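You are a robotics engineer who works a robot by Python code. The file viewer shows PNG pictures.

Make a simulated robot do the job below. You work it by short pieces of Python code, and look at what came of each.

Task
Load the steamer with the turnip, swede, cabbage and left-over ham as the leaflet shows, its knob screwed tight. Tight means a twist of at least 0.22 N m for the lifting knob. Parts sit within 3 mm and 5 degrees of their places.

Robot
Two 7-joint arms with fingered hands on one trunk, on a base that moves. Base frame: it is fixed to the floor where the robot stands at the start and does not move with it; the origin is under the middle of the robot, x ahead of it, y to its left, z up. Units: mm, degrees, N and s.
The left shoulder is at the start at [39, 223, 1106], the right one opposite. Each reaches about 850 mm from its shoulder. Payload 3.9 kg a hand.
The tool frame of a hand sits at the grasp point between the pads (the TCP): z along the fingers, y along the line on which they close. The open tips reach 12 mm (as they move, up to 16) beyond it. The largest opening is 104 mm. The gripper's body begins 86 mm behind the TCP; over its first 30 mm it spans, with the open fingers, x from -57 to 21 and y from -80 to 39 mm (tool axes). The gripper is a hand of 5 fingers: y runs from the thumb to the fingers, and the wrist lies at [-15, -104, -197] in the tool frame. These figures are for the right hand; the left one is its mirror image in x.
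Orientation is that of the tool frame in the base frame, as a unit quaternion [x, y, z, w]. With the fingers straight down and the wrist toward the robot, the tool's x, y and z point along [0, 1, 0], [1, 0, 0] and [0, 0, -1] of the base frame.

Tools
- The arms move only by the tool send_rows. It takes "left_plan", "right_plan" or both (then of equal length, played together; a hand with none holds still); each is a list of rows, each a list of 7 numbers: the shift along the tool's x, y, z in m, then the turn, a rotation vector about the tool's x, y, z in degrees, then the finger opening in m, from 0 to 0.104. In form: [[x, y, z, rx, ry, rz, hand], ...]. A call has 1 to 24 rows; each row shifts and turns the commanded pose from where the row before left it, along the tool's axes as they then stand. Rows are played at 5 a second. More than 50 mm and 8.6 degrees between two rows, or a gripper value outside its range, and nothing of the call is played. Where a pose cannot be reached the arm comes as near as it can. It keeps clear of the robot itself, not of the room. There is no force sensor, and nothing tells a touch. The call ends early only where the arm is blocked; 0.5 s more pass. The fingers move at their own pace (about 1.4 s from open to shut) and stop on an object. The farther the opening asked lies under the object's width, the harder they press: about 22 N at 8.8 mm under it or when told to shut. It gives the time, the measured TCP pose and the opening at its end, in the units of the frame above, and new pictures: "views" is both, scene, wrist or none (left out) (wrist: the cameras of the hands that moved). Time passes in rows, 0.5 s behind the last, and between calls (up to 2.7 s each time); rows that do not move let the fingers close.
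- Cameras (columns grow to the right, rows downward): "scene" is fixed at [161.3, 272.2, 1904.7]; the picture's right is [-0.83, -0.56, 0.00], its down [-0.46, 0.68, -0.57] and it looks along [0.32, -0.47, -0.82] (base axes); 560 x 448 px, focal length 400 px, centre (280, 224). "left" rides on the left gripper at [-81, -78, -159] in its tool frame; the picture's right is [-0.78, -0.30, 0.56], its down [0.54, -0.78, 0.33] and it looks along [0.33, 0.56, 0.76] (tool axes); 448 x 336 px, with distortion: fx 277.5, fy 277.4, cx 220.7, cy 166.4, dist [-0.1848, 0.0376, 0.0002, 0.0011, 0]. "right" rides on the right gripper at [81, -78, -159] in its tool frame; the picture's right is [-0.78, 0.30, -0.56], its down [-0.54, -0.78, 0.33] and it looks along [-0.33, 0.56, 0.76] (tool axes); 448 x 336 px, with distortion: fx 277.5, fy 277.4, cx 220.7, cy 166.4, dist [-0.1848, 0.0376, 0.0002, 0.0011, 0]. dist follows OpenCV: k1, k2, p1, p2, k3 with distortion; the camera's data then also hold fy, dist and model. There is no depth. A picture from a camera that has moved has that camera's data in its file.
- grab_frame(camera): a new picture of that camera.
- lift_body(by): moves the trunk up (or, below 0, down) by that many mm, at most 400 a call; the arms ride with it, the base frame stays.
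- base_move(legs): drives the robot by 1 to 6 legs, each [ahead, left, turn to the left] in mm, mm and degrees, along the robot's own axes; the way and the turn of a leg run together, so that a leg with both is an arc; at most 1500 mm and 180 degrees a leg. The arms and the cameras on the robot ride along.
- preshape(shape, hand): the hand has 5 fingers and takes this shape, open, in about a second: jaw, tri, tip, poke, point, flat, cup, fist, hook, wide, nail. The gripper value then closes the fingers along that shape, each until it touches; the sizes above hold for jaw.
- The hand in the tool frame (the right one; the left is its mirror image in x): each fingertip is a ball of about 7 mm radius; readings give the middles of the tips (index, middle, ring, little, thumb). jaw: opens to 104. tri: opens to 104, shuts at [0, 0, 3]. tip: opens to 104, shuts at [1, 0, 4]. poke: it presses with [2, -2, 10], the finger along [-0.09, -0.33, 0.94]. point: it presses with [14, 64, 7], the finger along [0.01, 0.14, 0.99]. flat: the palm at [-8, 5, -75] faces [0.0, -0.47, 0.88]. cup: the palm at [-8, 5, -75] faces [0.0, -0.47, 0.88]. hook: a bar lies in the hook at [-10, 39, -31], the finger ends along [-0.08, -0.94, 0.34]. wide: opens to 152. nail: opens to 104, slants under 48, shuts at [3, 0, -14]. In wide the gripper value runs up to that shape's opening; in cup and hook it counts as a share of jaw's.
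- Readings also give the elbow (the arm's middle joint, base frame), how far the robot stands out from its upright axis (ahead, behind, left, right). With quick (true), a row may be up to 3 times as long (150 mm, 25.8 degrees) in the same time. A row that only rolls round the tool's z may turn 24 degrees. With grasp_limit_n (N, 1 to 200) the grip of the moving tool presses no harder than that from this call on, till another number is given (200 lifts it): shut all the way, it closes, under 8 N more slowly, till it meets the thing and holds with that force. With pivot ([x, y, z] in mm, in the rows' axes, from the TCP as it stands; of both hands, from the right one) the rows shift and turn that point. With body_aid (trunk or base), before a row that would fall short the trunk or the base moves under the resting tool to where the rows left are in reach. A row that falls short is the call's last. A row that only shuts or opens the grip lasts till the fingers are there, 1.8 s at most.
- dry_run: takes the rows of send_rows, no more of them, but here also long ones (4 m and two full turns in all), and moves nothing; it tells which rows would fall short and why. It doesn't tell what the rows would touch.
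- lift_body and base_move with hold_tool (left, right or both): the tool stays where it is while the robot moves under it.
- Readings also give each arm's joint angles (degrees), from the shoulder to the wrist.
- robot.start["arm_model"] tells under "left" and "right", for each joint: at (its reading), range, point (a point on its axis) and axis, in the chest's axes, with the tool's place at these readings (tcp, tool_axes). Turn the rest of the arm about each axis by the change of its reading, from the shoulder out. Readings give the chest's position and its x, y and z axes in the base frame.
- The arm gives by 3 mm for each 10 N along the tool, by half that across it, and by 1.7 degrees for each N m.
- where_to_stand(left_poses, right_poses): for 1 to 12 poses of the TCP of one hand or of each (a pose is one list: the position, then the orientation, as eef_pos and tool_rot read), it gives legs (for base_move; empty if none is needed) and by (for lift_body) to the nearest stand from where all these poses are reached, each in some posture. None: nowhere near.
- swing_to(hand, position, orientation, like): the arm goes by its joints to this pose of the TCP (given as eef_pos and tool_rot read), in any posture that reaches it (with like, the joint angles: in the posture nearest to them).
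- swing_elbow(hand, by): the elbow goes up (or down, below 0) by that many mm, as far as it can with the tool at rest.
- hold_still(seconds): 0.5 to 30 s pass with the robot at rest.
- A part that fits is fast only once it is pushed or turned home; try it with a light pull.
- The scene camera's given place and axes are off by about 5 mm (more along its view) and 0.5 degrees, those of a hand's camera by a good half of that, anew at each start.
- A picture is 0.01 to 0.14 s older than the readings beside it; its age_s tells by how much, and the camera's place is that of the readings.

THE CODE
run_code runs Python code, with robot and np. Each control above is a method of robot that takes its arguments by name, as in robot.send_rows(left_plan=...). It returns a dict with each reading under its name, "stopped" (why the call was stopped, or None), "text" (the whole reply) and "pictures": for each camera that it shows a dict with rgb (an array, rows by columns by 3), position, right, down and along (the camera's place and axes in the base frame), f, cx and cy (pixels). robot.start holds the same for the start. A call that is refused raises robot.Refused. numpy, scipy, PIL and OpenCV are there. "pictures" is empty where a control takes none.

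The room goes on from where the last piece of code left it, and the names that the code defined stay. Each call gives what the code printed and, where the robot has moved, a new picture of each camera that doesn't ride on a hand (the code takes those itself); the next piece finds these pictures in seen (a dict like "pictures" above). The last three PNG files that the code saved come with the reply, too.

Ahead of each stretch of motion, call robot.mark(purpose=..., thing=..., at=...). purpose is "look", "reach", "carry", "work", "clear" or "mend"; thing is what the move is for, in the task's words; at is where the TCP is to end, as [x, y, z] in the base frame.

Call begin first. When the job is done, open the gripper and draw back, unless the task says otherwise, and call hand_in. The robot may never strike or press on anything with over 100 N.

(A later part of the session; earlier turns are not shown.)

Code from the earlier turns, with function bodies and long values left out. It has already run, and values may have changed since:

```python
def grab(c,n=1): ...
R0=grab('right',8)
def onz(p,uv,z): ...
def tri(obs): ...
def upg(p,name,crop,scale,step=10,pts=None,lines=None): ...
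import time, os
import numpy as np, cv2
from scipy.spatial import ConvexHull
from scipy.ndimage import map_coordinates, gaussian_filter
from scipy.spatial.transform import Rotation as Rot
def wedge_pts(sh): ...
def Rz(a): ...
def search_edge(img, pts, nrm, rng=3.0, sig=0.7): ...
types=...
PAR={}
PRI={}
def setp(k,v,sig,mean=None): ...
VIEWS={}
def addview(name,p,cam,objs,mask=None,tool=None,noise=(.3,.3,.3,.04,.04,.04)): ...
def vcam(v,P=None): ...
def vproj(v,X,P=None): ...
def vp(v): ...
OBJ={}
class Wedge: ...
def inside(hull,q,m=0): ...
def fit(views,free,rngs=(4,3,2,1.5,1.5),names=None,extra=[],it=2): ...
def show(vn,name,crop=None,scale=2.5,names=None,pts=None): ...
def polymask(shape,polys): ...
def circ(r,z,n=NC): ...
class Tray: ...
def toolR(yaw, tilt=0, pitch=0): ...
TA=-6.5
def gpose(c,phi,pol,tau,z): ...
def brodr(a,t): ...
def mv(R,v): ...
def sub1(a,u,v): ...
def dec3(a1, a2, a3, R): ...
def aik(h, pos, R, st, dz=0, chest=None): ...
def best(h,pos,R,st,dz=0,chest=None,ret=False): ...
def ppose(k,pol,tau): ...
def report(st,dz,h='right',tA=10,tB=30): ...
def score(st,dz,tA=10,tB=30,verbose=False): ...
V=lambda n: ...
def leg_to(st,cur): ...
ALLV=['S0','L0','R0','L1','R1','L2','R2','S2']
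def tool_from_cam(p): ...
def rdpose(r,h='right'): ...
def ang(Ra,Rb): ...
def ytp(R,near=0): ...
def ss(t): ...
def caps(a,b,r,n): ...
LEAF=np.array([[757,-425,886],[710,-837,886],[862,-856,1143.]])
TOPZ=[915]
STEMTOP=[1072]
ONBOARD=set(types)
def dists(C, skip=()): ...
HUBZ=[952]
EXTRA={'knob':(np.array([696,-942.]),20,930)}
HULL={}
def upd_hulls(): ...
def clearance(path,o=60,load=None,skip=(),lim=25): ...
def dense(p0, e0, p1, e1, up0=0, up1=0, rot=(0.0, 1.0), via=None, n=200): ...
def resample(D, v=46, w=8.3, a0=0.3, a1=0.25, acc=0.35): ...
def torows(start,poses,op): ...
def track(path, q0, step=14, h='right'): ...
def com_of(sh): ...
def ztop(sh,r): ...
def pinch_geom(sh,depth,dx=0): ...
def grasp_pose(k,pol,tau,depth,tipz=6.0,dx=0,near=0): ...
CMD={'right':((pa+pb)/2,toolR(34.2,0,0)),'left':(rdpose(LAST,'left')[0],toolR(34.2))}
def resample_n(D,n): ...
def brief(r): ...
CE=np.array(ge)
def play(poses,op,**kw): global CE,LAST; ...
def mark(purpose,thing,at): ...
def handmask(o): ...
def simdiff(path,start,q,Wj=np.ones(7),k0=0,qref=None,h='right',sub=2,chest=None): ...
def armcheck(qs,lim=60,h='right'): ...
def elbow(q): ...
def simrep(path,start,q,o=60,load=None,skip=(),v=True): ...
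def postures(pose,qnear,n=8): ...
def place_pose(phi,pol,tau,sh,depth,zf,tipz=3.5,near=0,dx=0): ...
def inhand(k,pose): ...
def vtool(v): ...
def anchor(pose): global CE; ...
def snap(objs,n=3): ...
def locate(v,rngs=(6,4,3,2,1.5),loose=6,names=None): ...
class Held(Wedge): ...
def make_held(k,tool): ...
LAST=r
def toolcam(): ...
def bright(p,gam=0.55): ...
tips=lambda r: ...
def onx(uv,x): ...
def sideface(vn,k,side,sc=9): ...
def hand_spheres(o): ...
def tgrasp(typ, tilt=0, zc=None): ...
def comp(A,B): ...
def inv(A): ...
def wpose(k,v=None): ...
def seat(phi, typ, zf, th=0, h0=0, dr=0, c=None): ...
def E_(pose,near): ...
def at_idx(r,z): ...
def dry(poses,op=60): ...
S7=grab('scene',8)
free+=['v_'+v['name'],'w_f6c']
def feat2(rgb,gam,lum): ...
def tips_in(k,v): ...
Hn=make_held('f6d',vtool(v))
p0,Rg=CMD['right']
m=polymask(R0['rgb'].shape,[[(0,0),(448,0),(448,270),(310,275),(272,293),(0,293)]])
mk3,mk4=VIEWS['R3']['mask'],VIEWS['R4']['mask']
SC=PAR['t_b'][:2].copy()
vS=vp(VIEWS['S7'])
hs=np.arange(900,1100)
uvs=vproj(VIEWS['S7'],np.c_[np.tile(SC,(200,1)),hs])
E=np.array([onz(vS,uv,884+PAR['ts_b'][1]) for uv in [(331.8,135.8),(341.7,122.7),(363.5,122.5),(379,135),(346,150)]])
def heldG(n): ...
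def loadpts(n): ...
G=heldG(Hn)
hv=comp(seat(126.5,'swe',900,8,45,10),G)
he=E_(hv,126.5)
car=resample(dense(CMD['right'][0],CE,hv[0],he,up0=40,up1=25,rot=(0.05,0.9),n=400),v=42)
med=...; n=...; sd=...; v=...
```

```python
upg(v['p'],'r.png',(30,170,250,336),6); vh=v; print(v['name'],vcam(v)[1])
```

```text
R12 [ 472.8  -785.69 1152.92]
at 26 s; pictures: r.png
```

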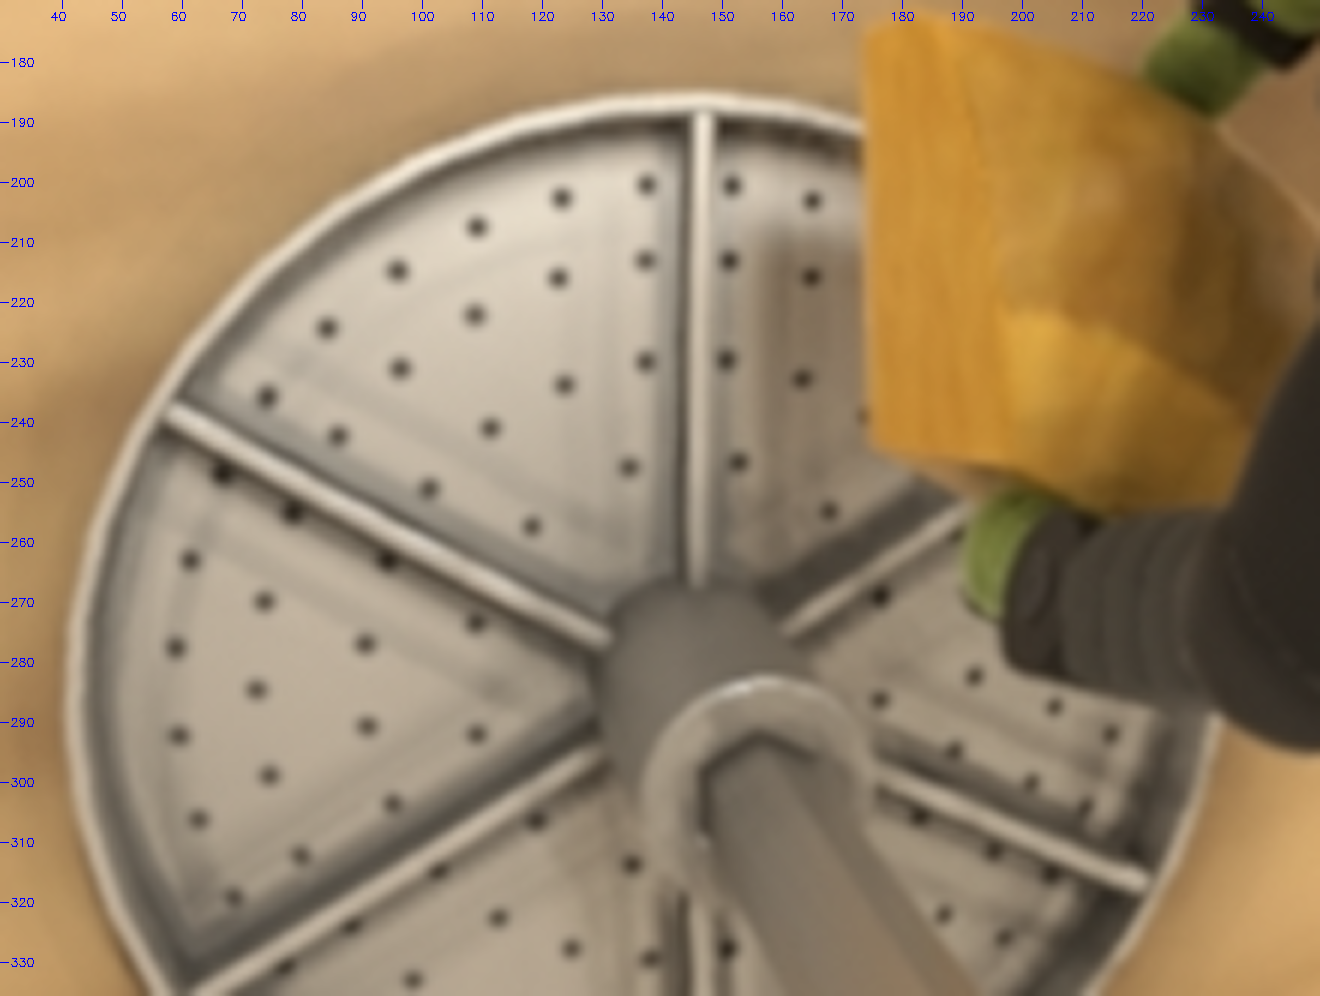

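```python
src9=r'''
def search_ridge(img,pts,nrm,rng=3.0,sig=1.2):
    ts=np.arange(-rng-4,rng+4.01,0.25)
    U=pts[:,None,0]+nrm[:,None,0]*ts; V=pts[:,None,1]+nrm[:,None,1]*ts
    pr=map_coordinates(img[:,:,0],[V,U],order=1,mode='nearest')
    m=-gaussian_filter(pr,(0,sig*4),order=(0,2),mode='nearest')*16*2
    w=m*np.exp(-0.5*(ts/(rng*1.2))**2); ismax=np.zeros_like(m,bool); ismax[:,1:-1]=(m[:,1:-1]>=m[:,:-2])&(m[:,1:-1]>=m[:,2:])
    w[~ismax]=0; w[:,np.abs(ts)>rng]=0
    k=np.clip(w.argmax(1),1,len(ts)-2); i=np.arange(len(k)); a,b,c=m[i,k-1],m[i,k],m[i,k+1]; den=a-2*b+c; den[np.abs(den)<1e-9]=-1e-9
    return ts[k]+0.25*np.clip(0.5*(a-c)/den,-1,1),np.where(w.max(1)>0,b,0)
def measure(v,rng,names=None,step=2.0,thr=4.0):
    Rc,o=vcam(v); G={}
    for n in v['objs']:
        X=OBJ[n].pts(PAR,v); uv=vproj(v,X); c=(X-o)@Rc.T
        if OBJ[n].solid and (c[:,2].min()<20 or np.abs(c[:,:2]/c[:,2:]).min(0).max()>1.1 or np.linalg.norm(c[:,:2]/c[:,2:],axis=1).max()>1.6): continue
        G[n]=(X,uv,np.linalg.norm(X.mean(0)-o),ConvexHull(uv) if OBJ[n].solid else None)
    out=[]; Hh,Ww=v['F'].shape[:2]
    H3={m:ConvexHull(G[m][0]).equations for m in G if G[m][3] is not None}
    for n,(X,uv,dist,_) in G.items():
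        if names is not None and n not in names: continue
        I=[];J=[];T=[];Wt=[]
        for i,j,w in OBJ[n].edges(v,X,uv):
            L=np.linalg.norm(uv[j]-uv[i])
            if L<0.7 or L>600: continue
            m=max(1,int(round(L/step)))
            for t in (np.arange(m)+.5)/m:
                I.append(i);J.append(j);T.append(t);Wt.append(w*np.sqrt(min(1,L/m/step)))
        if not I: continue
        I=np.array(I);J=np.array(J);T=np.array(T)[:,None];Wt=np.array(Wt)
        Q=X[I]*(1-T)+X[J]*T; q=vproj(v,Q); d=vproj(v,Q+0.01*(X[J]-X[I]))-q; d/=np.linalg.norm(d,axis=1)[:,None]+1e-12; nr=np.stack([d[:,1],-d[:,0]],1)
        ok=visible(v,n,Q,q,G,H3)
        if ok.sum()<3: continue
        I,J,T,Wt,q,nr=I[ok],J[ok],T[ok],Wt[ok],q[ok],nr[ok]
        off,st=search_edge(v['F'],q,nr,rng,sig=0.7 if v['cam']!='right' else 1.0)
        rd=Wt<0
        if rd.any(): off[rd],st[rd]=search_ridge(v['F'],q[rd],nr[rd],rng)
        ok=st>thr*(1 if v['cam']!='right' else .6)
        if ok.sum()<3: continue
        out.append(dict(v=v,n=n,I=I[ok],J=J[ok],T=T[ok],w=np.abs(Wt[ok]),m=(q+nr*off[:,None])[ok],nr=nr[ok]))
        if getattr(OBJ[n],'ndots',0) and v['cam']!='scene':
            idx=np.arange(len(X)-OBJ[n].ndots,len(X)); ok=visible(v,n,X[idx],uv[idx],G,H3); idx=idx[ok]; B_=blobs(v)
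            if len(idx) and len(B_):
                dd=np.linalg.norm(uv[idx][:,None]-B_[None],axis=2); j=dd.argmin(1); ok=dd.min(1)<rng+.5; idx=idx[ok]; j=j[ok]
                if len(idx)>2: out.append(dict(v=v,n=n,I=np.r_[idx,idx],J=np.r_[idx,idx],T=np.zeros((2*len(idx),1)),w=np.full(2*len(idx),1.8),m=np.vstack([B_[j],B_[j]]),nr=np.repeat(np.eye(2),len(idx),0),dots=True))
    return out
def visible(v,n,Q,q,G,H3):
    Rc,o=vcam(v); Hh,Ww=v['F'].shape[:2]; c=(Q-o)@Rc.T
    ok=(c[:,2]>20)&(q[:,0]>3)&(q[:,0]<Ww-4)&(q[:,1]>3)&(q[:,1]<Hh-4)&(np.linalg.norm(c[:,:2]/c[:,2:],axis=1)<1.35)
    for m,(X2,uv2,d2,h2) in G.items():
        if m==n or h2 is None: continue
        ins=inside(h2,q,2.5)
        if ins.any():
            # does the ray meet the (slightly grown) solid before the point?
            eq=H3[m]; D=Q[ins]-o; a=D@eq[:,:3].T; b=-(eq[:,:3]@o+eq[:,3]-2.2)
            with np.errstate(divide='ignore',invalid='ignore'): t=b/a
            t0=np.where(a<0,t,-np.inf).max(1); t1=np.where(a>0,t,np.inf).min(1)
            ok[np.where(ins)[0][(t0<t1)&(t0<1)]]=False
    for m in G:
        if hasattr(OBJ[m],'shade'): ok&=~OBJ[m].shade(v,Q,o,m==n)
    if v['mask'] is not None: ok&=~v['mask'][np.clip(q[:,1].round().astype(int),0,Hh-1),np.clip(q[:,0].round().astype(int),0,Ww-1)]
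    return ok
def blobs(v):
    if 'blobs' not in v:
        Y=np.log(v['p']['rgb'].astype(float).mean(2)+10); s_=1.4
        xx=gaussian_filter(Y,s_,order=(0,2)); yy=gaussian_filter(Y,s_,order=(2,0)); xy=gaussian_filter(Y,s_,order=(1,1))
        lam=(xx+yy)/2-np.sqrt(((xx-yy)/2)**2+xy**2); L=xx+yy
        from scipy.ndimage import maximum_filter
        P_=[]
        for y,x in zip(*np.where((lam==maximum_filter(lam,5))&(lam>0.012))):
            if 1<x<Y.shape[1]-2 and 1<y<Y.shape[0]-2:
                f=lambda a,b,c:np.clip(.5*(a-c)/(a-2*b+c-1e-9),-1,1)
                P_.append((x+f(*L[y,x-1:x+2]),y+f(*L[y-1:y+2,x])))
        v['blobs']=np.array(P_).reshape(-1,2)
    return v['blobs']
def cylshade(Q,o,c,r,z0,z1):
    # points whose ray to the camera passes through an upright cylinder
    D=o-Q; t0=np.clip((z0-Q[:,2])/D[:,2],0,1); t1=np.clip((z1-Q[:,2])/D[:,2],0,1)
    t=np.clip(((c-Q[:,:2])*D[:,:2]).sum(1)/(D[:,:2]**2).sum(1),t0,t1)
    return (np.linalg.norm(Q[:,:2]+D[:,:2]*t[:,None]-c,axis=1)<r)&(t1>t0)
NC=48
class Tray2:
    # pose x,y,yaw(rib),z of the floor's top [,tilts]; shape: Rout, rim top, rim inner radius, rib top, hub radius, hub top, hole radius, underside
    solid=False
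    def __init__(s,name,shk,stem=False,dots=None): s.name=name; s.shk=shk; s.keys=['t_'+name,shk]; s.stem=stem; s.dots=dots; s.ndots=0 if dots is None else len(dots(PAR)); s.keys+=['dots'] if dots else []; s.use=set('oihrb')
    pose=Tray.pose
    def pts(s,P,v=None):
        Ro,hr,Ri,hb,rh,zh,rho,zu=P[s.shk]; R,t=s.pose(P,v); a=np.radians(np.arange(6)*60.); d=np.stack([np.cos(a),np.sin(a),0*a],1)
        X=np.vstack([circ(Ro,hr,NC),circ(Ro,zu,NC),circ(Ri,hr,NC),circ(rh,zh,NC),d*22+[0,0,hb],d*80+[0,0,hb]]+([s.dots(P)] if s.dots else []))
        return X@R.T+t
    def edges(s,v,X,uv):
        o=vcam(v)[1]; c=X[:NC].mean(0); E=[]
        for i in range(NC):
            j=(i+1)%NC; m=(X[i]+X[j])/2; n=m-c; n/=np.linalg.norm(n); d=o-m; d/=np.linalg.norm(d); f=n@d
            if 'o' in s.use and f<-0.03: E.append((i,j,.8))
            if 'b' in s.use and f>0.12 and not s.stem: E.append((NC+i,NC+j,.8))
            if 'i' in s.use and (f>0.12 or v['cam']!='scene' and (s.stem or f>0.0)): E.append((2*NC+i,2*NC+j,.8))
            if 'h' in s.use and v['cam']!='scene': E.append((3*NC+i,3*NC+j,.7))
        if 'r' in s.use and v['cam']!='scene': E+=[(4*NC+i,4*NC+6+i,-.8) for i in range(6)]
        return E
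    def shade(s,v,Q,o,own):
        R,t=s.pose(PAR,v); sh=PAR[s.shk]; m=cylshade(Q,o,t[:2],sh[4]+2.5,t[2],t[2]+sh[5]-1)
        if own: m&=Q[:,2]<t[2]+sh[5]-4
        if s.stem: m|=cylshade(Q,o,t[:2],10,t[2]+sh[5],STEMTOP[0])
        return m
'''
open('tr2.py','w').write(src9); exec(src9)
class TrayOld(Tray):
    def pts(s,P,v=None):
        Ro,hr,tr,zf,rh,zh,rho,rf=P[s.shk][:8]; R,t=s.pose(P,v)
        return np.vstack([circ(Ro,hr,NC),circ(Ro,0,NC),circ(Ro-tr,hr,NC),circ(Ro-tr,zf,NC),circ(rh,zh,NC),circ(rho,zh,NC)])@R.T+t
OBJ['g']=TrayOld('g','ts_g'); OBJ['r']=TrayOld('r','ts_r')
setp('ts_B',[88.3,9,85.3,9,15.7,55,7.5,-16],[.6,3,1,3,.7,5,1,3]); setp('t_B',[564,-776,36.5,900],[10,10,10,6]); OBJ['B']=Tray2('B','ts_B',stem=True)
vh['objs']=['B',Hn]+list(ONBOARD); VIEWS['S7']['objs']=['B']
sd,med,n=fit([vh['name']],['t_B'],names=['B'],rngs=(8,6,4,3,2)); print(PAR['t_B'],med,n)
sd,med,n=fit([vh['name'],'S7'],['t_B','ts_B'],names=['B'],rngs=(3,2,1.5)); print(PAR['t_B'],PAR['ts_B'],sd,med,n)
Bl=blobs(vh); R_,t_=OBJ['B'].pose(PAR); Q=np.array([onz(vp(vh),b_,t_[2]) for b_ in Bl]); Lq=(Q-t_)@R_; rr=np.hypot(Lq[:,0],Lq[:,1]); aa=np.degrees(np.arctan2(Lq[:,1],Lq[:,0]))%360
o=np.argsort(rr.round(-1)*1000+aa); print([(round(rr[i],1),round(aa[i],1)) for i in o if 25<rr[i]<82])
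show(vh['name'],'r.png',(30,170,250,336),5,['B'],pts=Bl)
```

```text
[ 567.01 -778.9    36.7   897.89] 0.18371147272308674 388
[ 567.37 -778.86   36.71  897.39] [ 88.33   9.75  85.61   8.37  15.6   52.85   7.5  -16.  ] {'t_B': array([0.27, 0.06, 0.07, 1.96]), 'ts_B': array([0.25, 1.87, 0.24, 1.87, 0.19, 1.94, 1.  , 3.  ])} 0.12658258383894666 437
[(np.float64(31.6), np.float64(15.7)), (np.float64(31.9), np.float64(46.9)), (np.float64(32.3), np.float64(76.5)), (np.float64(32.7), np.float64(106.4)), (np.float64(32.8), np.float64(135.8)), (np.float64(32.9), np.float64(164.9)), (np.float64(32.7), np.float64(193.7)), (np.float64(32.6), np.float64(224.0)), (np.float64(31.9), np.float64(253.4)), (np.float64(31.9), np.float64(283.9)), (np.float64(35.9), np.float64(2.1)), (np.float64(44.9), np.float64(64.0)), (np.float64(38.8), np.float64(298.0)), (np.float64(39.6), np.float64(352.6)), (np.float64(46.8), np.float64(7.5)), (np.float64(47.0), np.float64(23.2)), (np.float64(53.9), np.float64(27.6)), (np.float64(52.7), np.float64(32.6)), (np.float64(46.9), np.float64(37.4)), (np.float64(46.8), np.float64(52.4)), (np.float64(46.9), np.float64(84.3)), (np.float64(47.7), np.float64(98.3)), (np.float64(47.9), np.float64(113.3)), (np.float64(47.9), np.float64(127.8)), (np.float64(48.0), np.float64(142.7)), (np.float64(48.0), np.float64(157.6)), (np.float64(48.1), np.float64(172.5)), (np.float64(47.9), np.float64(186.5)), (np.float64(47.8), np.float64(202.1)), (np.float64(47.7), np.float64(217.0)), (np.float64(47.5), np.float64(232.1)), (np.float64(47.6), np.float64(247.5)), (np.float64(47.3), np.float64(261.8)), (np.float64(47.2), np.float64(277.0)), (np.float64(47.0), np.float64(292.4)), (np.float64(46.9), np.float64(306.8)), (np.float64(46.9), np.float64(353.2)), (np.float64(62.1), np.float64(6.0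)), (np.float64(61.9), np.float64(18.3)), (np.float64(60.4), np.float64(24.5)), (np.float64(58.7), np.float64(53.4)), (np.float64(63.0), np.float64(102.6)), (np.float64(63.0), np.float64(114.7)), (np.float64(63.2), np.float64(126.3)), (np.float64(63.3), np.float64(138.2)), (np.float64(63.2), np.float64(150.1)), (np.float64(63.2), np.float64(162.1)), (np.float64(63.1), np.float64(173.9)), (np.float64(63.1), np.float64(185.1)), (np.float64(62.9), np.float64(197.8)), (np.float64(63.0), np.float64(209.7)), (np.float64(62.8), np.float64(221.6)), (np.float64(62.8), np.float64(233.5)), (np.float64(62.7), np.float64(245.9)), (np.float64(62.5), np.float64(257.4)), (np.float64(62.0), np.float64(342.2)), (np.float64(61.7), np.float64(354.7)), (np.float64(71.9), np.float64(3.1)), (np.float64(72.1), np.float64(10.5)), (np.float64(73.3), np.float64(15.5)), (np.float64(68.7), np.float64(45.4)), (np.float64(74.4), np.float64(105.4)), (np.float64(74.4), np.float64(115.4)), (np.float64(74.4), np.float64(125.4)), (np.float64(74.5), np.float64(135.2)), (np.float64(74.6), np.float64(145.2)), (np.float64(74.6), np.float64(155.1)), (np.float64(74.6), np.float64(165.0)), (np.float64(74.6), np.float64(175.0)), (np.float64(74.3), np.float64(184.3)), (np.float64(74.4), np.float64(194.8)), (np.float64(74.4), np.float64(204.7)), (np.float64(74.3), np.float64(214.7)), (np.float64(74.3), np.float64(224.6)), (np.float64(74.3), np.float64(234.7)), (np.float64(74.3), np.float64(245.0)), (np.float64(73.6), np.float64(345.1)), (np.float64(73.5), np.float64(355.6))]
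at 26 s; pictures: r.png
```

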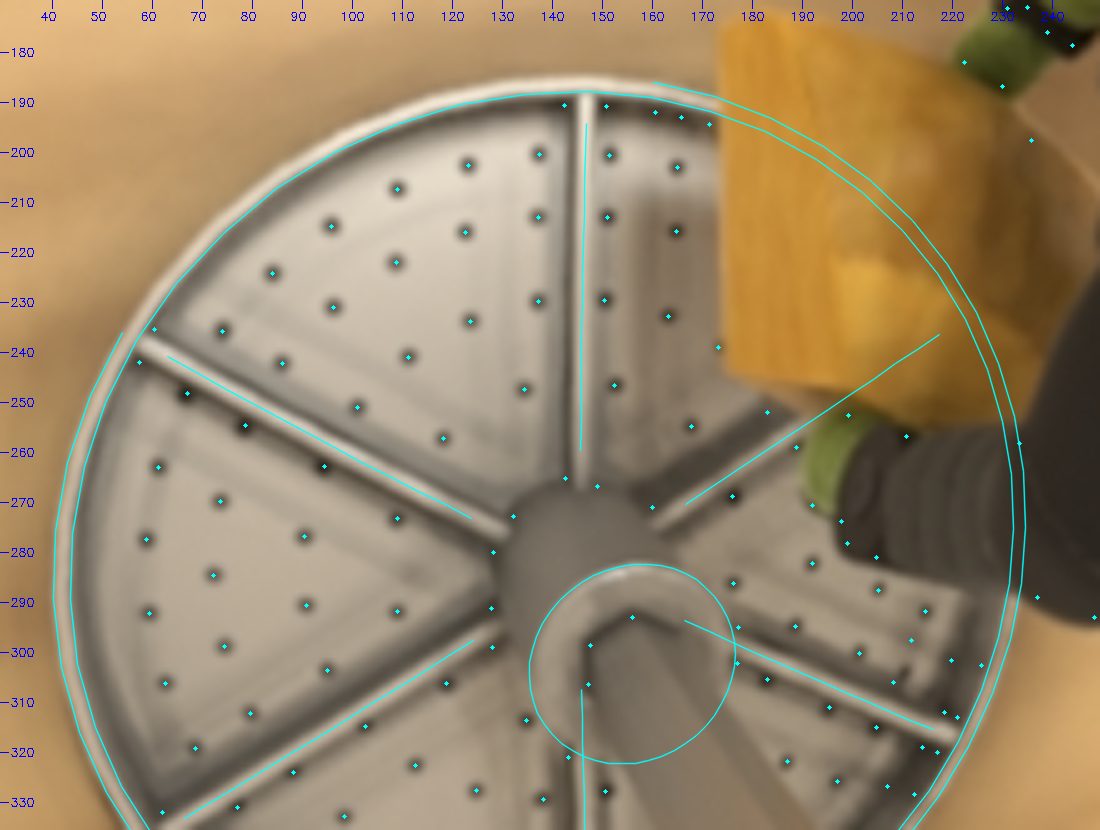

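```python
setp('dots',[32.2,47.3,62.5,74.0],0.7)
def dotpts(P):
    out=[]
    for r_,n in zip(P['dots'],(12,24,30,36)):
        a=(np.arange(n)+.5)*2*np.pi/n; k=np.abs(r_*np.sin((a+np.pi/6)%(np.pi/3)-np.pi/6))>7.0
        out.append(np.stack([r_*np.cos(a),r_*np.sin(a),0*a],1)[np.abs((32.2,47.3,62.5,74.0)[len(out)]*np.sin((a+np.pi/6)%(np.pi/3)-np.pi/6))>7.0])
    return np.vstack(out)
OBJ['B']=Tray2('B','ts_B',stem=True,dots=dotpts)
VIEWS['R3']['objs']=[o for o in VIEWS['R3']['objs'] if o!='b']; VIEWS['R4']['objs']=[o for o in VIEWS['R4']['objs'] if o!='b']
ALLV+=[vh['name'],'S7']; free+=['v_'+vh['name'],'t_B','ts_B','dots']
vh['objs']=['B',Hn,'n6','m6','n5','m5']
sd,med,n=fit(ALLV,free,rngs=(2,1.5)); 
for k in ['t_B','ts_B','dots','cam_right','cam_scene','zb','v_'+vh['name'],'sh_swe']: print(k,PAR[k],sd[k])
print(med,n); sd,med,n=fit([vh['name']],['w_'+Hn],names=[Hn]); print(PAR['w_'+Hn],tips_in(Hn,vh))
# profile of the rim and a rib, across them
def prof(v,a,b,n=41):
    R_,t_=OBJ['B'].pose(PAR); Q=np.linspace(a,b,n)@R_.T+t_; uv=vproj(v,Q); return map_coordinates(v['p']['rgb'].astype(float).mean(2),[uv[:,1],uv[:,0]],order=1)
import matplotlib; matplotlib.use('Agg'); import matplotlib.pyplot as plt
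fig,ax=plt.subplots(2,1,figsize=(11,9)); R_,t_=OBJ['B'].pose(PAR); print('camera in tray frame',(vcam(vh)[1]-t_)@R_)
for a_ in (130,140,150,170,190):
    ax[0].plot(np.linspace(76,94,73),prof(vh,Rz(a_)@[76,0,0],Rz(a_)@[94,0,0],73),label=str(a_))
for a_ in (120,180,240):
    ax[1].plot(np.linspace(-12,12,97),np.mean([prof(vh,Rz(a_)@[x,-12,0],Rz(a_)@[x,12,0],97) for x in (39,41,54,56,68)],0),label=str(a_))
for a_ in ax: a_.legend(); a_.grid(); a_.minorticks_on()
plt.savefig('s.png',dpi=80); plt.close()
```

```text
t_B [ 566.7  -779.37   36.66  896.4 ] [0.64 0.55 0.1  0.95]
ts_B [ 88.04  11.49  85.35  10.02  15.29  53.6    7.5  -16.  ] [0.28 0.31 0.27 0.28 0.19 0.72 1.   3.  ]
dots [32.31 47.6  62.83 74.27] [0.14 0.18 0.22 0.25]
cam_right [ 1.62 -2.32 -4.78 -0.14 -0.03 -0.04] [0.29 0.42 0.56 0.06 0.05 0.07]
cam_scene [-1.3   0.22 -3.78  0.16 -0.47 -0.8 ] [1.67 1.51 1.68 0.07 0.07 0.07]
zb [897.24] [0.59]
v_R12 [-0.77  0.34  0.34  0.    0.03  0.1 ] [0.51 0.58 0.48 0.08 0.06 0.07]
sh_swe [29.48  3.93 83.13 39.5  47.62 18.56  5.57  3.76 29.67] [0.43 0.23 0.41 0.11 0.41 0.23 0.2  0.24 0.11]
0.168600900807218 13690
[ 0.22 -1.4  -1.1   0.96  2.56 -0.16] [[87.01  1.69 16.6 ]
 [23.57  0.06 25.79]]
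Traceback (most recent call last):
  File "code42", line 19, in <module>
    import matplotlib; matplotlib.use('Agg'); import matplotlib.pyplot as plt
    ^^^^^^^^^^^^^^^^^
ModuleNotFoundError: No module named 'matplotlib'
at 26 s; pictures: none, as the robot has not moved
```

```python
R_,t_=OBJ['B'].pose(PAR); print('camera in tray frame',(vcam(vh)[1]-t_)@R_)
np.set_printoptions(precision=1,linewidth=220)
print('r   ',np.arange(78,92,1))
for a_ in (112,130,140,150,160,170,190): print(a_,prof(vh,Rz(a_)@[78,0,0],Rz(a_)@[91,0,0],14).round().astype(int))
print('y   ',np.arange(-10,11))
for a_ in (60,120,180,240): print(a_,np.mean([prof(vh,Rz(a_)@[x,-10,0],Rz(a_)@[x,10,0],21) for x in ((39,41,54,56,68) if a_>60 else (25,27,39,41))],0).round().astype(int),'cam',((vcam(vh)[1]-t_)@R_@Rz(a_)).round())
np.set_printoptions(precision=2,linewidth=160)
```

```text
camera in tray frame [-79.57  50.74 256.63]
r    [78 79 80 81 82 83 84 85 86 87 88 89 90 91]
112 [171 157 136 108  84  74  79 113 170 201 183 148 134 135]
130 [192 175 153 128  99  81  96 153 209 211 168 140 136 139]
140 [194 179 158 136 112  91 108 170 220 207 155 133 134 137]
150 [197 184 164 144 123 105 117 178 220 200 151 136 137 139]
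160 [196 189 171 143 121 113 117 157 200 192 155 137 139 141]
170 [180 176 165 143 120 107 107 147 193 192 158 138 138 140]
190 [167 164 157 144 132 126 115 110 147 180 170 139 127 127]
y    [-10  -9  -8  -7  -6  -5  -4  -3  -2  -1   0   1   2   3   4   5   6   7   8   9  10]
60 [117 104  95  92 104 128 141 127  95  75  68  67  68  72  83  99 113 122 124 123 121] cam [  4.  94. 257.]
120 [143 147 148 145 142 145 154 172 185 166 116 102 129 145 153 167 179 185 187 186 184] cam [ 84.  44. 257.]
180 [180 180 180 178 171 159 147 141 130 111 127 176 185 156 108  87 103 121 143 160 169] cam [ 80. -51. 257.]
240 [154 153 155 157 153 141 125 112 100  88  81  87 117 157 172 155 125 111 118 132 146] cam [ -4. -94. 257.]
at 26 s; pictures: none, as the robot has not moved
```

```python
SC=PAR['t_B'][:2].copy(); TR=['B']
def tray_seat(tn,phi,typ,th,h0,dr):
    T=PAR['t_'+tn]; ph=T[2]+30+60*round((phi-T[2]-30)/60); return seat(ph,typ,T[3],th,h0,dr,c=T[:2]),ph
def rel_to_seat(tn,phi,n,v):
    (t,R),ph=tray_seat(tn,phi,OBJ[n].typ,0,0,0); tw,Rw=wpose(n,v); Rr=R.T@Rw; e=Rot.from_matrix(Rr).as_euler('ZYX',degrees=True); R_=PAR['sh_'+OBJ[n].typ][2]
    return 'heel',(R.T@(tw+Rw@[R_-52,0,0]-t)-[R_-52,0,0]).round(1),'mid',(R.T@(tw+Rw@[3,0,0]-t)-[3,0,0]).round(1),'yaw,tip,roll',e.round(1)
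print(rel_to_seat('B',127,Hn,vh))
anchor(vtool(vh)); G=heldG(Hn); HUBZ[0]=950; TOPZ[0]=908
for th in (5,7,9,11):
    pl=comp(tray_seat('B',127,'swe',th,4,0)[0],G); print(th,E_(pl,127),clearance([pl],58,skip=['tier']))
```

```text
('heel', array([14.5, -1.6, 46.5]), 'mid', array([14.9, -1.7, 51.1]), 'yaw,tip,roll', array([0.2, 9.5, 1.9]))
5 [127.26   1.27  13.93] {('hand', 'stem'): (-6.0, 0), ('hand', 'hub'): (-3.9, 0), ('hand', 'table'): (20.6, 0)}
7 [127.31   1.25  15.93] {('hand', 'stem'): (0.7, 0), ('hand', 'hub'): (-1.9, 0), ('hand', 'table'): (20.3, 0)}
9 [127.35   1.23  17.93] {('hand', 'stem'): (7.4, 0), ('hand', 'hub'): (-0.2, 0), ('hand', 'table'): (19.9, 0)}
11 [127.39   1.2   19.93] {('hand', 'stem'): (11.5, 0), ('hand', 'hub'): (1.5, 0), ('hand', 'table'): (19.6, 0)}
at 26 s; pictures: none, as the robot has not moved
```

```python
def target(tn,phi,n,th,h0,dr,keep_roll=0.5):
    G=heldG(n); (t,R),ph=tray_seat(tn,phi,OBJ[n].typ,th,h0,dr); return comp((t,R),G),ph
pl,ph=target('B',127,Hn,9.5,14,0.3); e=E_(pl,127); print(pl[0],e)
path=resample(dense(CMD['right'][0],CE,pl[0],e,up1=14),v=20,a1=.3); print(len(path),clearance(path,54,loadpts(Hn),skip=['tier']))
r=play(path,0)
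def look_tray(tn,n,extra=()):
    v=snap([tn,n]+list(extra),4); o=locate(v,names=[tn]+list(extra),rngs=(5,3,2,1.5),loose=3); sd,med,nn=fit([v['name']],['w_'+n],names=[n],rngs=(3,2,1.5))
    print(v['name'],'tray fit',np.round(o[1],2),o[2],'view corr',PAR['v_'+v['name']],'held',PAR['w_'+n],round(med,2),nn); return v
v=look_tray('B',Hn); print(rel_to_seat('B',127,Hn,v),tips_in(Hn,v)); show(v['name'],'r.png',(60,150,300,336),4.5)
```

```text
[ 529.15 -731.6   938.62] [127.36   1.22  18.43]
5 {('hand', 'stem'): (11.5, 4), ('hand', 'hub'): (2.7, 4), ('load', 'hub'): (15.9, 4), ('load', 'table'): (23.4, 4)}
t 27.1 stop None pos [ 532.2 -733.3  940.7] ytp [127.48   1.04  18.08] err [ 3.05 -1.7   2.08] op 49.4 tips [0.0, 31.7, 2.6] [0.3, -32.3, 2.8] 
   q [-1.5, 125.1, -74.0, 101.4, -11.2, 43.8, 17.3] elb [427.6, -687.1, 1423.3] chest [101.4, -304.0, 1251.4]
R13 tray fit 0.16 432 view corr [ 0.49 -0.38 -0.19  0.11  0.16 -0.  ] held [ 0.33 -0.83 -1.36  0.64  2.41 -1.04] 0.21 112
('heel', array([ 0.3, -1.1, 15.8]), 'mid', array([ 0.7, -0.6, 20.1]), 'yaw,tip,roll', array([-0.9,  8.8, -0.4])) [[86.85  1.66 16.78]
 [23.63  0.62 26.68]]
at 27 s; pictures: scene, r.png
```

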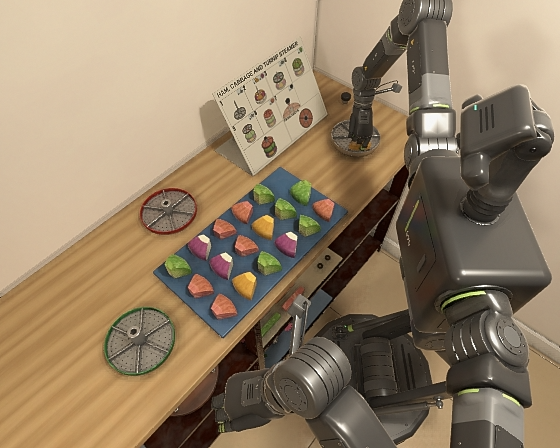

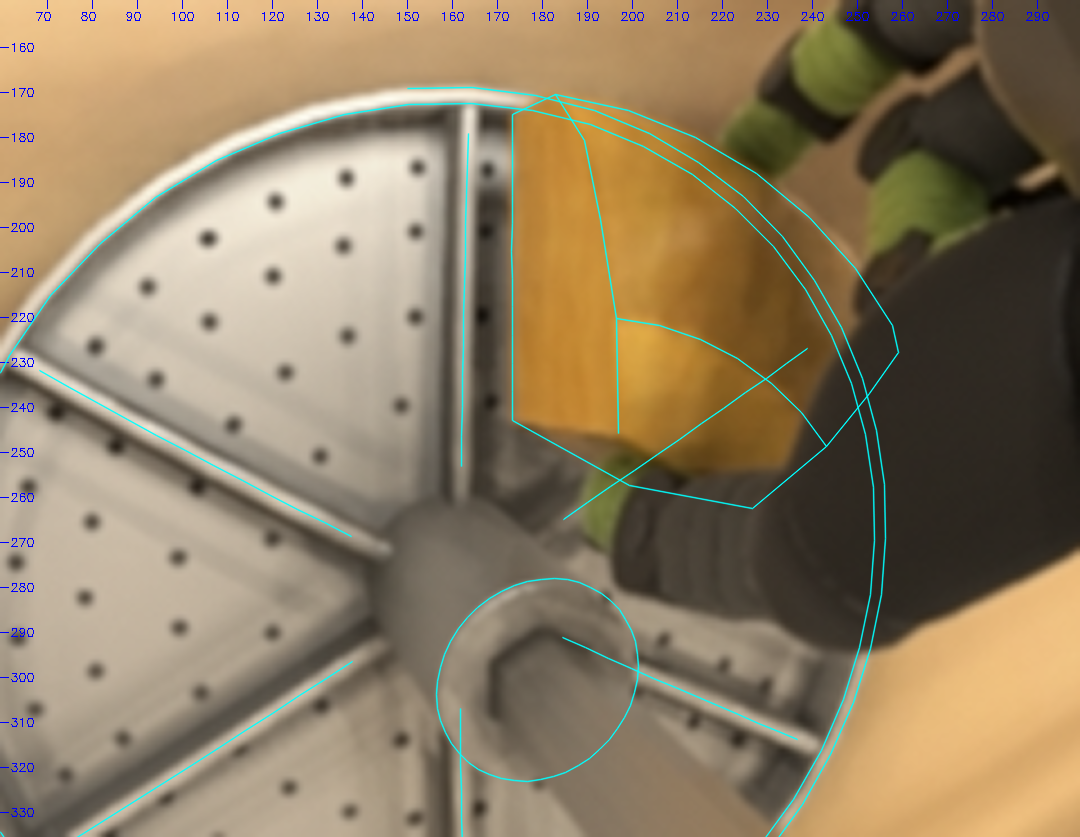

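```python
anchor(vtool(v)); pl,ph=target('B',127,Hn,9.0,3.3,0.2); p0,Rg=CMD['right']
mark('carry','swede',pl[0])
path=resample(dense(p0,CE,pl[0],E_(pl,127)),v=7,a0=.8,a1=.5); print(len(path))
r=play(path,0)
v=look_tray('B',Hn); print(rel_to_seat('B',127,Hn,v),tips_in(Hn,v))
mark('clear','swede',pl[0]+[0,0,30])
r=play([CMD['right']],58.5)
PLACED={}
def add_placed(name,typ,tn,phi):
    (t,R),ph=tray_seat(tn,phi,typ,0,0,0.8); types[name]=typ; setp('w_'+name,[t[0],t[1],ph,t[2],0,0],[3,3,4,1.0,3,3]); OBJ[name]=Wedge(name,typ,None); PLACED[name]=(tn,ph); return name
def check(v,tn,names,rngs=(6,4,3,2,1.5)):
    for n in names:
        try: sd,med,nn=fit([v['name']],['w_'+n],names=[n],rngs=rngs); print(n,rel_to_seat(tn,PLACED[n][1],n,v),round(med,2),nn)
        except Exception as ex: print(n,'not seen')
n=add_placed('P127','swe','B',127)
v=snap(['B',n],4); locate(v,names=['B'],rngs=(5,3,2,1.5),loose=3); check(v,'B',[n]); show(v['name'],'r.png',(60,150,300,336),4.5)
```

```text
4
t 28.3 stop None pos [ 530.7 -732.7  928.6] ytp [128.18   0.63  18.6 ] err [ 0.85 -1.07  0.6 ] op 49.4 tips [0.0, 31.7, 2.6] [0.3, -32.3, 2.8] 
   q [-2.7, 123.4, -73.3, 101.1, -12.3, 42.2, 17.6] elb [431.8, -687.7, 1414.4] chest [101.5, -304.0, 1251.4]
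R14 tray fit 0.18 437 view corr [ 0.85 -1.1   0.03  0.03  0.13  0.12] held [ 0.39 -0.06 -0.02  0.11  1.75  1.53] 0.5 118
('heel', array([1.1, 2.1, 4.2]), 'mid', array([1.4, 0.8, 8.3]), 'yaw,tip,roll', array([ 2.5,  8.5, -0.1])) [[86.76 -0.44 15.1 ]
 [23.67  1.23 25.71]]
t 29.5 stop None pos [ 530.5 -732.5  929. ] ytp [128.18   0.63  18.6 ] err [ 0.65 -0.87  1.  ] op 60.3 tips [0.3, 36.4, 4.4] [-0.5, -38.3, 3.5] 
   q [-2.7, 123.5, -73.3, 101.1, -12.2, 42.3, 17.6] elb [431.8, -687.7, 1414.4] chest [101.3, -303.8, 1251.4]
P127 ('heel', array([ 0.9,  0.1, -0.9]), 'mid', array([ 0.9,  0.1, -0.5]), 'yaw,tip,roll', array([0.1, 0.9, 0.1])) 0.18 142
at 30 s; pictures: scene, r.png
```

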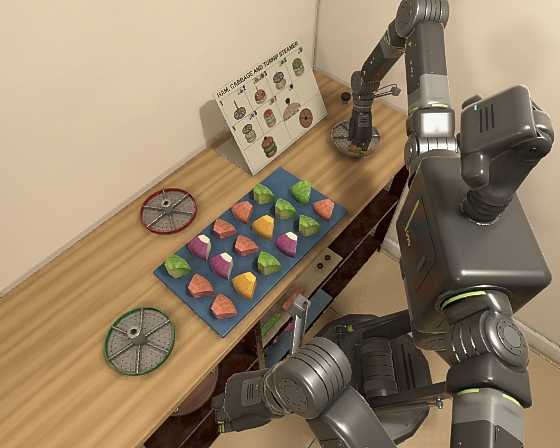

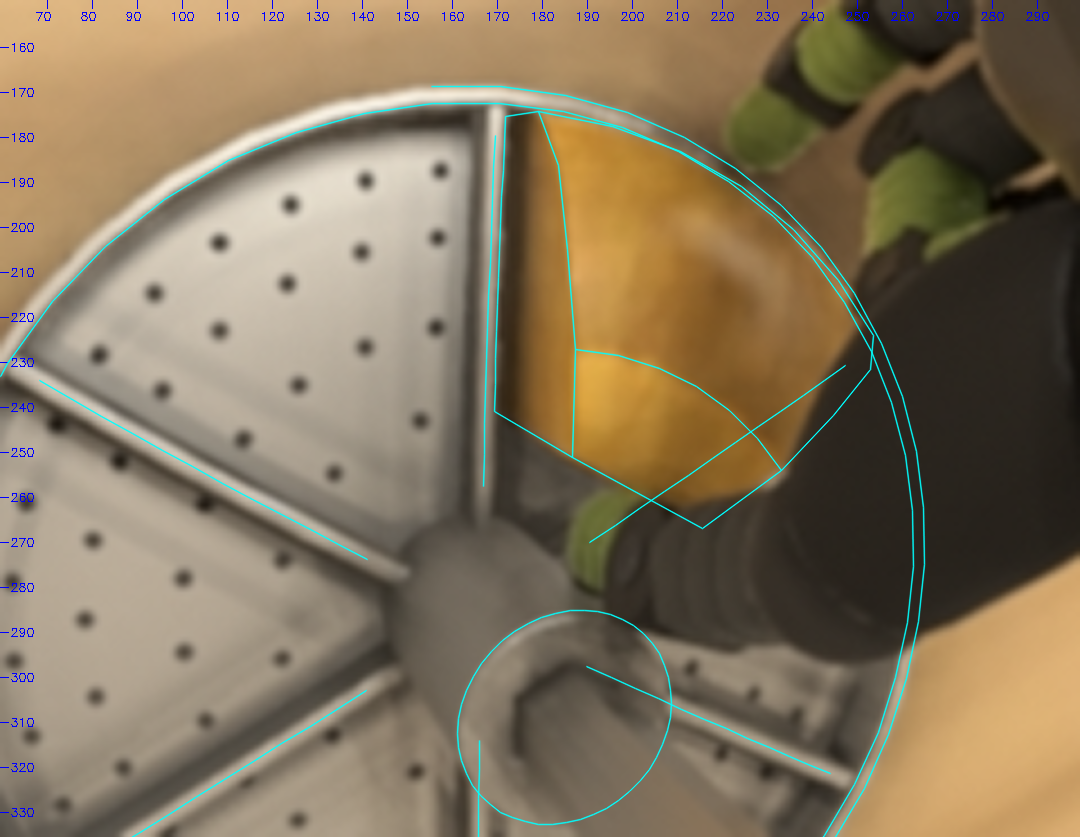

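```python
src10=r'''
from scipy.special import comb
def upd_hulls():
    HULL.clear()
    for k in list(ONBOARD)+list(PLACED):
        X=OBJ[k].pts(PAR); HULL[k]=(ConvexHull(X).equations,X.mean(0))
def dists(C,skip=()):
    D={}; rr=np.linalg.norm(C[:,:2]-SC,axis=1)
    cyl=lambda r,z:np.where((rr<r)&(C[:,2]<z),np.maximum(rr-r,C[:,2]-z),np.hypot(np.maximum(rr-r,0),np.maximum(C[:,2]-z,0)))
    D['stem']=cyl(8,STEMTOP[0]); D['hub']=cyl(15.6,HUBZ[0]); D['tier']=cyl(88.5,TOPZ[0])
    e1=LEAF[0]-LEAF[1]; L1=np.linalg.norm(e1); e1=e1/L1; e2=LEAF[2]-LEAF[1]; e2=e2-e1*(e2@e1); L2=np.linalg.norm(e2); e2/=L2
    d=C-LEAF[1]; D['leaf']=np.linalg.norm(d-np.clip(d@e1,0,L1)[:,None]*e1-np.clip(d@e2,0,L2)[:,None]*e2,axis=1)
    U=C@Rz(-TA).T; D['wall']=U[:,1]+952; D['table']=np.where(U[:,0]>380,C[:,2]-np.where((U[:,1]>-440)&(U[:,1]<130)&(U[:,0]<780),897,884),999)
    for k,(eq,c) in HULL.items():
        if k in skip: continue
        d=np.linalg.norm(C-c,axis=1)-48; near=d<60
        if near.any(): d[near]=np.maximum(d[near],(C[near]@eq[:,:3].T+eq[:,3]).max(1))
        D[k]=d
    for k,(c,r,z) in EXTRA.items():
        r2=np.linalg.norm(C[:,:2]-c,axis=1); D[k]=np.hypot(np.maximum(r2-r,0),np.maximum(C[:,2]-z,0))
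    return {k:v for k,v in D.items() if k not in skip}
def clearance(path,o=60,load=None,skip=(),lim=25):
    S=hand_spheres(o); nh=len(S)
    if load is not None: S=np.vstack([S,np.c_[load,np.zeros(len(load))]])
    Pp=np.array([p for p,R in path]); RR=np.array([R for p,R in path]); C=np.einsum('nij,kj->nki',RR,S[:,:3])+Pp[:,None]; out={}
    for k,d in dists(C.reshape(-1,3),skip).items():
        d=d.reshape(len(path),-1)-S[:,3]; m=d.min()
        if m<lim: i,j=np.unravel_index(d.argmin(),d.shape); out[('hand' if j<nh else 'load'),k]=(round(float(m),1),int(i))
    return out
_R0=np.array([[0,1,0],[1,0,0],[0,0,-1.]]).T
def toolRs(E): return Rot.from_euler('ZXY',E*[1,-1,1],degrees=True).as_matrix()@_R0
def curve(p0,e0,p1,e1,L0,L1,x,n=60):
    z=np.array([0,0,1.]); a=p0+z*L0; b=p1+z*L1
    C=[a,a+z*x[0],a+(b-a)/3+x[2:5],a+(b-a)*2/3+x[5:8],b+z*x[1],b]; t=np.linspace(0,1,n)[:,None]
    Pp=sum(comb(5,i)*t**i*(1-t)**(5-i)*C[i] for i in range(6))
    u=np.clip((t-x[8])/(x[9]-x[8]),0,1); f=0.6*u+0.4*ss(u); return Pp,np.array(e0)*(1-f)+np.array(e1)*f
NEED={'stem':13,'hub':8,'tier':9,'leaf':25,'wall':30,'table':12,'knob':15}
def route(p0,e0,p1,e1,L0,L1,o,load=None,skip=(),seed=0,iters=260,need=None):
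    rs=np.random.RandomState(seed); p0=np.array(p0,float); p1=np.array(p1,float); nd=dict(NEED,**(need or {}))
    ends=clearance([(p0+[0,0,L0],toolR(*e0)),(p1+[0,0,L1],toolR(*e1))],o,load,skip,lim=40); cap={k[1]:v[0] for k,v in ends.items()}
    def cost(x):
        Pp,E=curve(p0,e0,p1,e1,L0,L1,x,44); RR=toolRs(E); dp=np.diff(Pp,axis=0); dl=np.linalg.norm(dp,axis=1); dr=np.linalg.norm(np.diff(E,axis=0),axis=1)
        c=np.maximum(dl/46,dr/8.3).sum()+dl.sum()/70; tn=dp/dl[:,None]; turn=np.arccos(np.clip((tn[1:]*tn[:-1]).sum(1),-1,1)); c+=(turn**2/(dl[1:]+dl[:-1])*2).sum()*7
        for (tag,k),(m,i) in clearance(list(zip(Pp,RR)),o,load,skip,lim=40).items():
            c+=max(0,min(nd.get(k,11),cap.get(k,99)-.3)-m)*2.0
        return c
    sg=np.array([25,25,50,50,50,50,50,50,.06,.06]); lo=np.array([25,25,-400,-400,-100,-400,-400,-100,0,.5]); hi=np.array([300,300,400,400,400,400,400,400,.5,1])
    X=[np.array([50,50,0,0,h,0,0,h2,.03,.97]) for h,h2 in ((30,30),(150,150),(260,260),(300,100),(100,300))]
    side=np.cross(p1-p0,[0,0,1]); side/=np.linalg.norm(side)+1e-9
    X+=[np.r_[50,50,side*s1+[0,0,40],side*s2+[0,0,40],.03,.97] for s1,s2 in ((60,200),(-60,-200),(200,60),(-200,-60))]
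    cs=[cost(x) for x in X]; best_=None
    for j in np.argsort(cs)[:2]:
        x,c=X[j],cs[j]
        for i in range(iters):
            y=np.clip(x+sg*rs.randn(10)*(rs.rand(10)<.4)*(1.1-i/iters),lo,hi); cy=cost(y)
            if cy<c: x,c=y,cy
        if best_ is None or c<best_[1]: best_=(x,c)
    x=best_[0]; Pp,E=curve(p0,e0,p1,e1,L0,L1,x,300); R0_,R1_=toolR(*e0),toolR(*e1)
    D=[(p0+[0,0,h],R0_) for h in np.linspace(0,L0,20,endpoint=False)][:20 if L0 else 0]+list(zip(Pp,toolRs(E)))+[(p1+[0,0,h],R1_) for h in np.linspace(L1,0,21)[1:]][:20 if L1 else 0]
    return D,clearance(list(zip(Pp,toolRs(E)))[::4],o,load,skip,lim=16)
def resample(D,v=46,w=8.3,a0=0.3,a1=0.25,acc=0.3,lat=17):
    Pp=np.array([d[0] for d in D]); RR=Rot.from_matrix(np.array([d[1] for d in D])); dp=np.diff(Pp,axis=0); dl=np.linalg.norm(dp,axis=1)
    dr=np.degrees((RR[:-1].inv()*RR[1:]).magnitude()); ds=np.maximum(np.maximum(dl/v,dr/w),1e-9)
    tn=dp/(dl[:,None]+1e-9); kap=np.r_[0,np.arccos(np.clip((tn[1:]*tn[:-1]).sum(1),-1,1))/(dl[1:]+1e-9)]
    sp=np.minimum(1,np.sqrt(lat/(kap+1e-9))*ds/(dl+1e-9)) if dl.sum()>5 else np.ones(len(ds)); sp=np.maximum(sp,.25)
    s_=a0/2
    for i in range(len(ds)): s_=min(sp[i],np.sqrt(s_**2+2*acc*ds[i])); sp[i]=s_
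    s_=a1/2
    for i in range(len(ds))[::-1]: s_=min(sp[i],np.sqrt(s_**2+2*acc*.7*ds[i])); sp[i]=s_
    T=np.r_[0,np.cumsum(ds/sp)]; n=max(1,int(np.ceil(T[-1]))); out=[]
    for t in np.linspace(0,T[-1],n+1)[1:]:
        x=np.interp(t,T,np.arange(len(D))); i=min(int(x),len(D)-2); f=x-i
        out.append((D[i][0]*(1-f)+D[i+1][0]*f, D[i][1]@Rot.from_rotvec(f*Rot.from_matrix(D[i][1].T@D[i+1][1]).as_rotvec()).as_matrix()))
    return out
def wload(typ,G): return (wedge_pts(PAR['sh_'+typ])-[52,0,0]-G[0])@G[1]
def neighbours(tn,ph): return [k for k,(t_,p_) in PLACED.items() if t_==tn and abs(abs((p_-ph+180)%360-180)-60)<10]
TH={'swe':8.5,'tur':8.5,'cab':6,'ham':6}; HOV=18
def plan_cycle(k,ypick,tn,yplace,L0=28,tilt=0,q=None,start=None,seed=0):
    typ=types[k]; G=tgrasp(typ,tilt); gp=comp(wpose(k),G); ge=E_(gp,ypick); start=start or CMD['right']; e0=CE if start is CMD['right'] else start[2]
    upd_hulls(); D,cl=route(start[0],e0,gp[0]+[0,0,32],ge,L0,4,62,seed=seed); A=resample(D); print(k,'reach',len(A),'len',round(sum(np.linalg.norm(a[0]-b[0]) for a,b in zip(A,A[1:]))),cl)
    qs=simrep(A+[gp],start[:2],LAST['right_joint angles'] if q is None else q,62,skip=list(HULL)+['stem','hub','tier','table'])
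    ws,ph=tray_seat(tn,yplace,typ,TH[typ],HOV,2.5); pl=comp(ws,G); pe=E_(pl,yplace); L1=PAR['sh_'+typ][3]+6-HOV if neighbours(tn,ph) else 10
    D,cl=route(gp[0],ge,pl[0],pe,16,L1,54,wload(typ,G),skip=[k],seed=seed); Bp=resample(D); print('  carry',len(Bp),'len',round(sum(np.linalg.norm(a[0]-b[0]) for a,b in zip(Bp,Bp[1:]))),cl)
    qs=simrep(Bp,gp,qs[-1],54,skip=list(HULL)+['stem','hub','tier','table'])
    return dict(k=k,typ=typ,G=G,gp=gp,ge=ge,A=A,B=Bp,D=D,tn=tn,ph=ph,yplace=yplace,q=qs[-1],end=(pl[0]-[0,0,HOV-3.5],pl[1],pe),tilt=tilt,L1=L1)
'''
open('pl.py','w').write(src10); exec(src10)
EXTRA['g']=(PAR['t_g'][:2].copy(),89,950); EXTRA['r']=(PAR['t_r'][:2].copy(),89,930)
print(np.abs(toolRs(np.array([[50,20,10.]]))[0]-toolR(50,20,10)).max())
anchor(vtool(v)); t0=time.time()
c=plan_cycle('m4',89,'B',7); print(time.time()-t0); print([p[0].round() for p in c['A']]); print([p[0].round() for p in c['B']])
dry(c['A'][::2]+[c['gp']]+c['B'][::2])
```

```text
2.220446049250313e-16
m4 reach 16 len 499 {('hand', 'stem'): (7.3, 0), ('hand', 'hub'): (9.4, 0), ('hand', 'm6'): (15.5, 28), ('hand', 'm5'): (10.3, 59)}
 rows 17 err 0.0 margin 1 (J2,row 16) end 1 maxdq 25 q [-55. 146.  11. 110. -20.   7. 121.] elbow [ 555. -476. 1392.] arm {'stem': (33, 0)} {}
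  carry 17 len 568 {('hand', 'stem'): (13.6, 74), ('hand', 'hub'): (12.3, 74), ('load', 'm5'): (10.2, 11)}
 rows 17 err 0.0 margin 1 (J2,row 2) end 24 maxdq 8 q [-21. 123. -67.  88.  35.  26.  99.] elbow [ 473. -660. 1404.] arm {'stem': (36, 16)} {}
19.562411546707153
[array([ 529., -731.,  942.]), array([ 529., -731.,  957.]), array([ 532., -717.,  963.]), array([ 537., -689.,  968.]), array([ 544., -648.,  974.]), array([ 551., -605.,  978.]), array([ 559., -562.,  982.]), array([ 566., -518.,  985.]), array([ 573., -474.,  987.]), array([ 578., -430.,  986.]), array([ 583., -386.,  982.]), array([ 586., -344.,  978.]), array([ 590., -308.,  973.]), array([ 592., -282.,  967.]), array([ 594., -266.,  961.]), array([ 594., -263.,  952.])]
[array([ 594., -263.,  934.]), array([ 596., -269.,  955.]), array([ 602., -290.,  981.]), array([ 609., -326., 1001.]), array([ 615., -367., 1010.]), array([ 620., -411., 1010.]), array([ 622., -454., 1006.]), array([ 624., -497., 1000.]), array([ 625., -541.,  994.]), array([ 626., -584.,  988.]), array([ 627., -627.,  983.]), array([ 627., -671.,  979.]), array([ 628., -712.,  976.]), array([ 629., -744.,  973.]), array([ 630., -765.,  965.]), array([ 630., -772.,  951.]), array([ 630., -772.,  941.])]
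DRY: every row is in reach
at 30 s; pictures: scene
```

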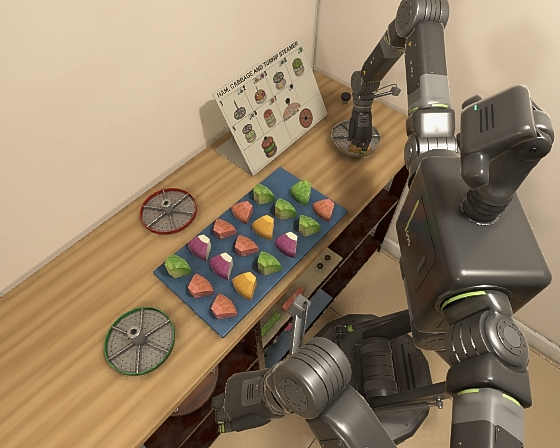

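```python
exec(src10.replace('nd.get(k,11)','nd.get(k,19)'))
for k in ('P127',): NEED[k]=11
NAME={'swe':'swede','tur':'turnip','cab':'cabbage','ham':'ham'}
def go_pick(c):
    k=c['k']; A=c['A']
    if not dry(A[::2]+[c['gp']]+c['B'][::2]): return None
    mark('reach',NAME[c['typ']],c['gp'][0])
    op=np.r_[[min(LASTOP[0],62)]*2,[62]*(len(A)-2)]; r=play(A,op)
    v=snap(list(ONBOARD)); o=locate(v,rngs=(8,6,4,3,2,1.5),loose=4); w0=PAR['w_'+k].copy(); key='w_'+k; PRI[key]=(w0.copy(),np.array([1,1,1.]))
    sd,med,n=fit([v['name']],[key],names=[k],rngs=(2,1.5)); print(v['name'],'board fit',round(o[1],2),o[2],'tool err',vtool(v)[0]-CMD['right'][0],'piece moved',PAR[key]-w0,round(med,2),n)
    return v
def grip_and_carry(c,v):
    k=c['k']; typ=c['typ']; anchor(vtool(v)); gp=comp(wpose(k),c['G']); ge=E_(gp,c['ge'][0])
    down=resample(dense(CMD['right'][0],CE,gp[0],ge,up1=16,rot=(0,.5)),v=22,a0=.6,a1=.35)
    mark('reach',NAME[typ],gp[0]); r=play(down+[gp,gp],[62]*(len(down)+1)+[0],grasp_limit_n=10)
    if not 46<r['right_opening']<57: print('NO GRIP'); return None
    Hn=make_held(k,gp); PRI['w_'+Hn]=(np.zeros(6),np.array([1.2,1.5,1.2,4,3,2])); ONBOARD.discard(k); c['Hn']=Hn
    Bp=c['B']; d=gp[0]-c['gp'][0]; dR=gp[1]@c['gp'][1].T; n=len(Bp)
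    Bp=[(p+d*(1-(i+1)/n),Rot.from_rotvec(Rot.from_matrix(dR).as_rotvec()*(1-(i+1)/n)).as_matrix()@R) for i,(p,R) in enumerate(Bp)]
    mark('carry',NAME[typ],c['end'][0]); r=play(Bp,0)
    others=[p for p in PLACED if PLACED[p][0]==c['tn']]
    v=snap([c['tn'],Hn]+others,4); o=locate(v,names=[c['tn']]+others,rngs=(8,6,4,3,2,1.5),loose=4); sd,med,nn=fit([v['name']],['w_'+Hn],names=[Hn],rngs=(6,4,3,2,1.5))
    print(v['name'],'tray fit',np.round(o[1],2),o[2],'view corr',PAR['v_'+v['name']],'held',PAR['w_'+Hn],round(med,2),nn)
    print(rel_to_seat(c['tn'],c['ph'],Hn,v),tips_in(Hn,v).round(1).tolist()); show(v['name'],'r.png',(40,140,300,336),3.5); return v
LASTOP=[58.5]
c=plan_cycle('m4',89,'B',7)
v=go_pick(c)
if v: show(v['name'],'r.png',None,2)
```

```text
m4 reach 16 len 506 {('hand', 'stem'): (7.3, 0), ('hand', 'hub'): (9.4, 0), ('hand', 'm5'): (13.8, 72)}
 rows 17 err 0.0 margin 1 (J2,row 16) end 1 maxdq 25 q [-55. 146.  11. 110. -21.   7. 122.] elbow [ 555. -477. 1392.] arm {'stem': (33, 0)} {}
  carry 17 len 574 {('hand', 'stem'): (13.6, 74), ('hand', 'hub'): (11.4, 74), ('load', 'm5'): (12.6, 8)}
 rows 17 err 0.0 margin 0 (J2,row 2) end 24 maxdq 9 q [-21. 123. -67.  88.  35.  26. 100.] elbow [ 473. -661. 1404.] arm {'stem': (36, 16)} {}
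DRY: every row is in reach
t 33.7 stop None pos [ 594.7 -265.9  950.1] ytp [89.76 -0.09 11.82] err [ 0.44 -2.7  -2.05] op 63.4 tips [0.6, 38.0, 4.0] [0.0, -38.8, 2.9] 
   q [-48.9, 146.7, 9.2, 112.7, -22.0, 10.5, 124.2] elb [545.9, -485.5, 1417.0] chest [101.5, -301.1, 1249.3]
R16 board fit 0.24 1306 tool err [-0.71 -1.69 -2.36] piece moved [ 0.25 -0.24  0.4 ] 0.18 172
at 34 s; pictures: scene, r.png
```

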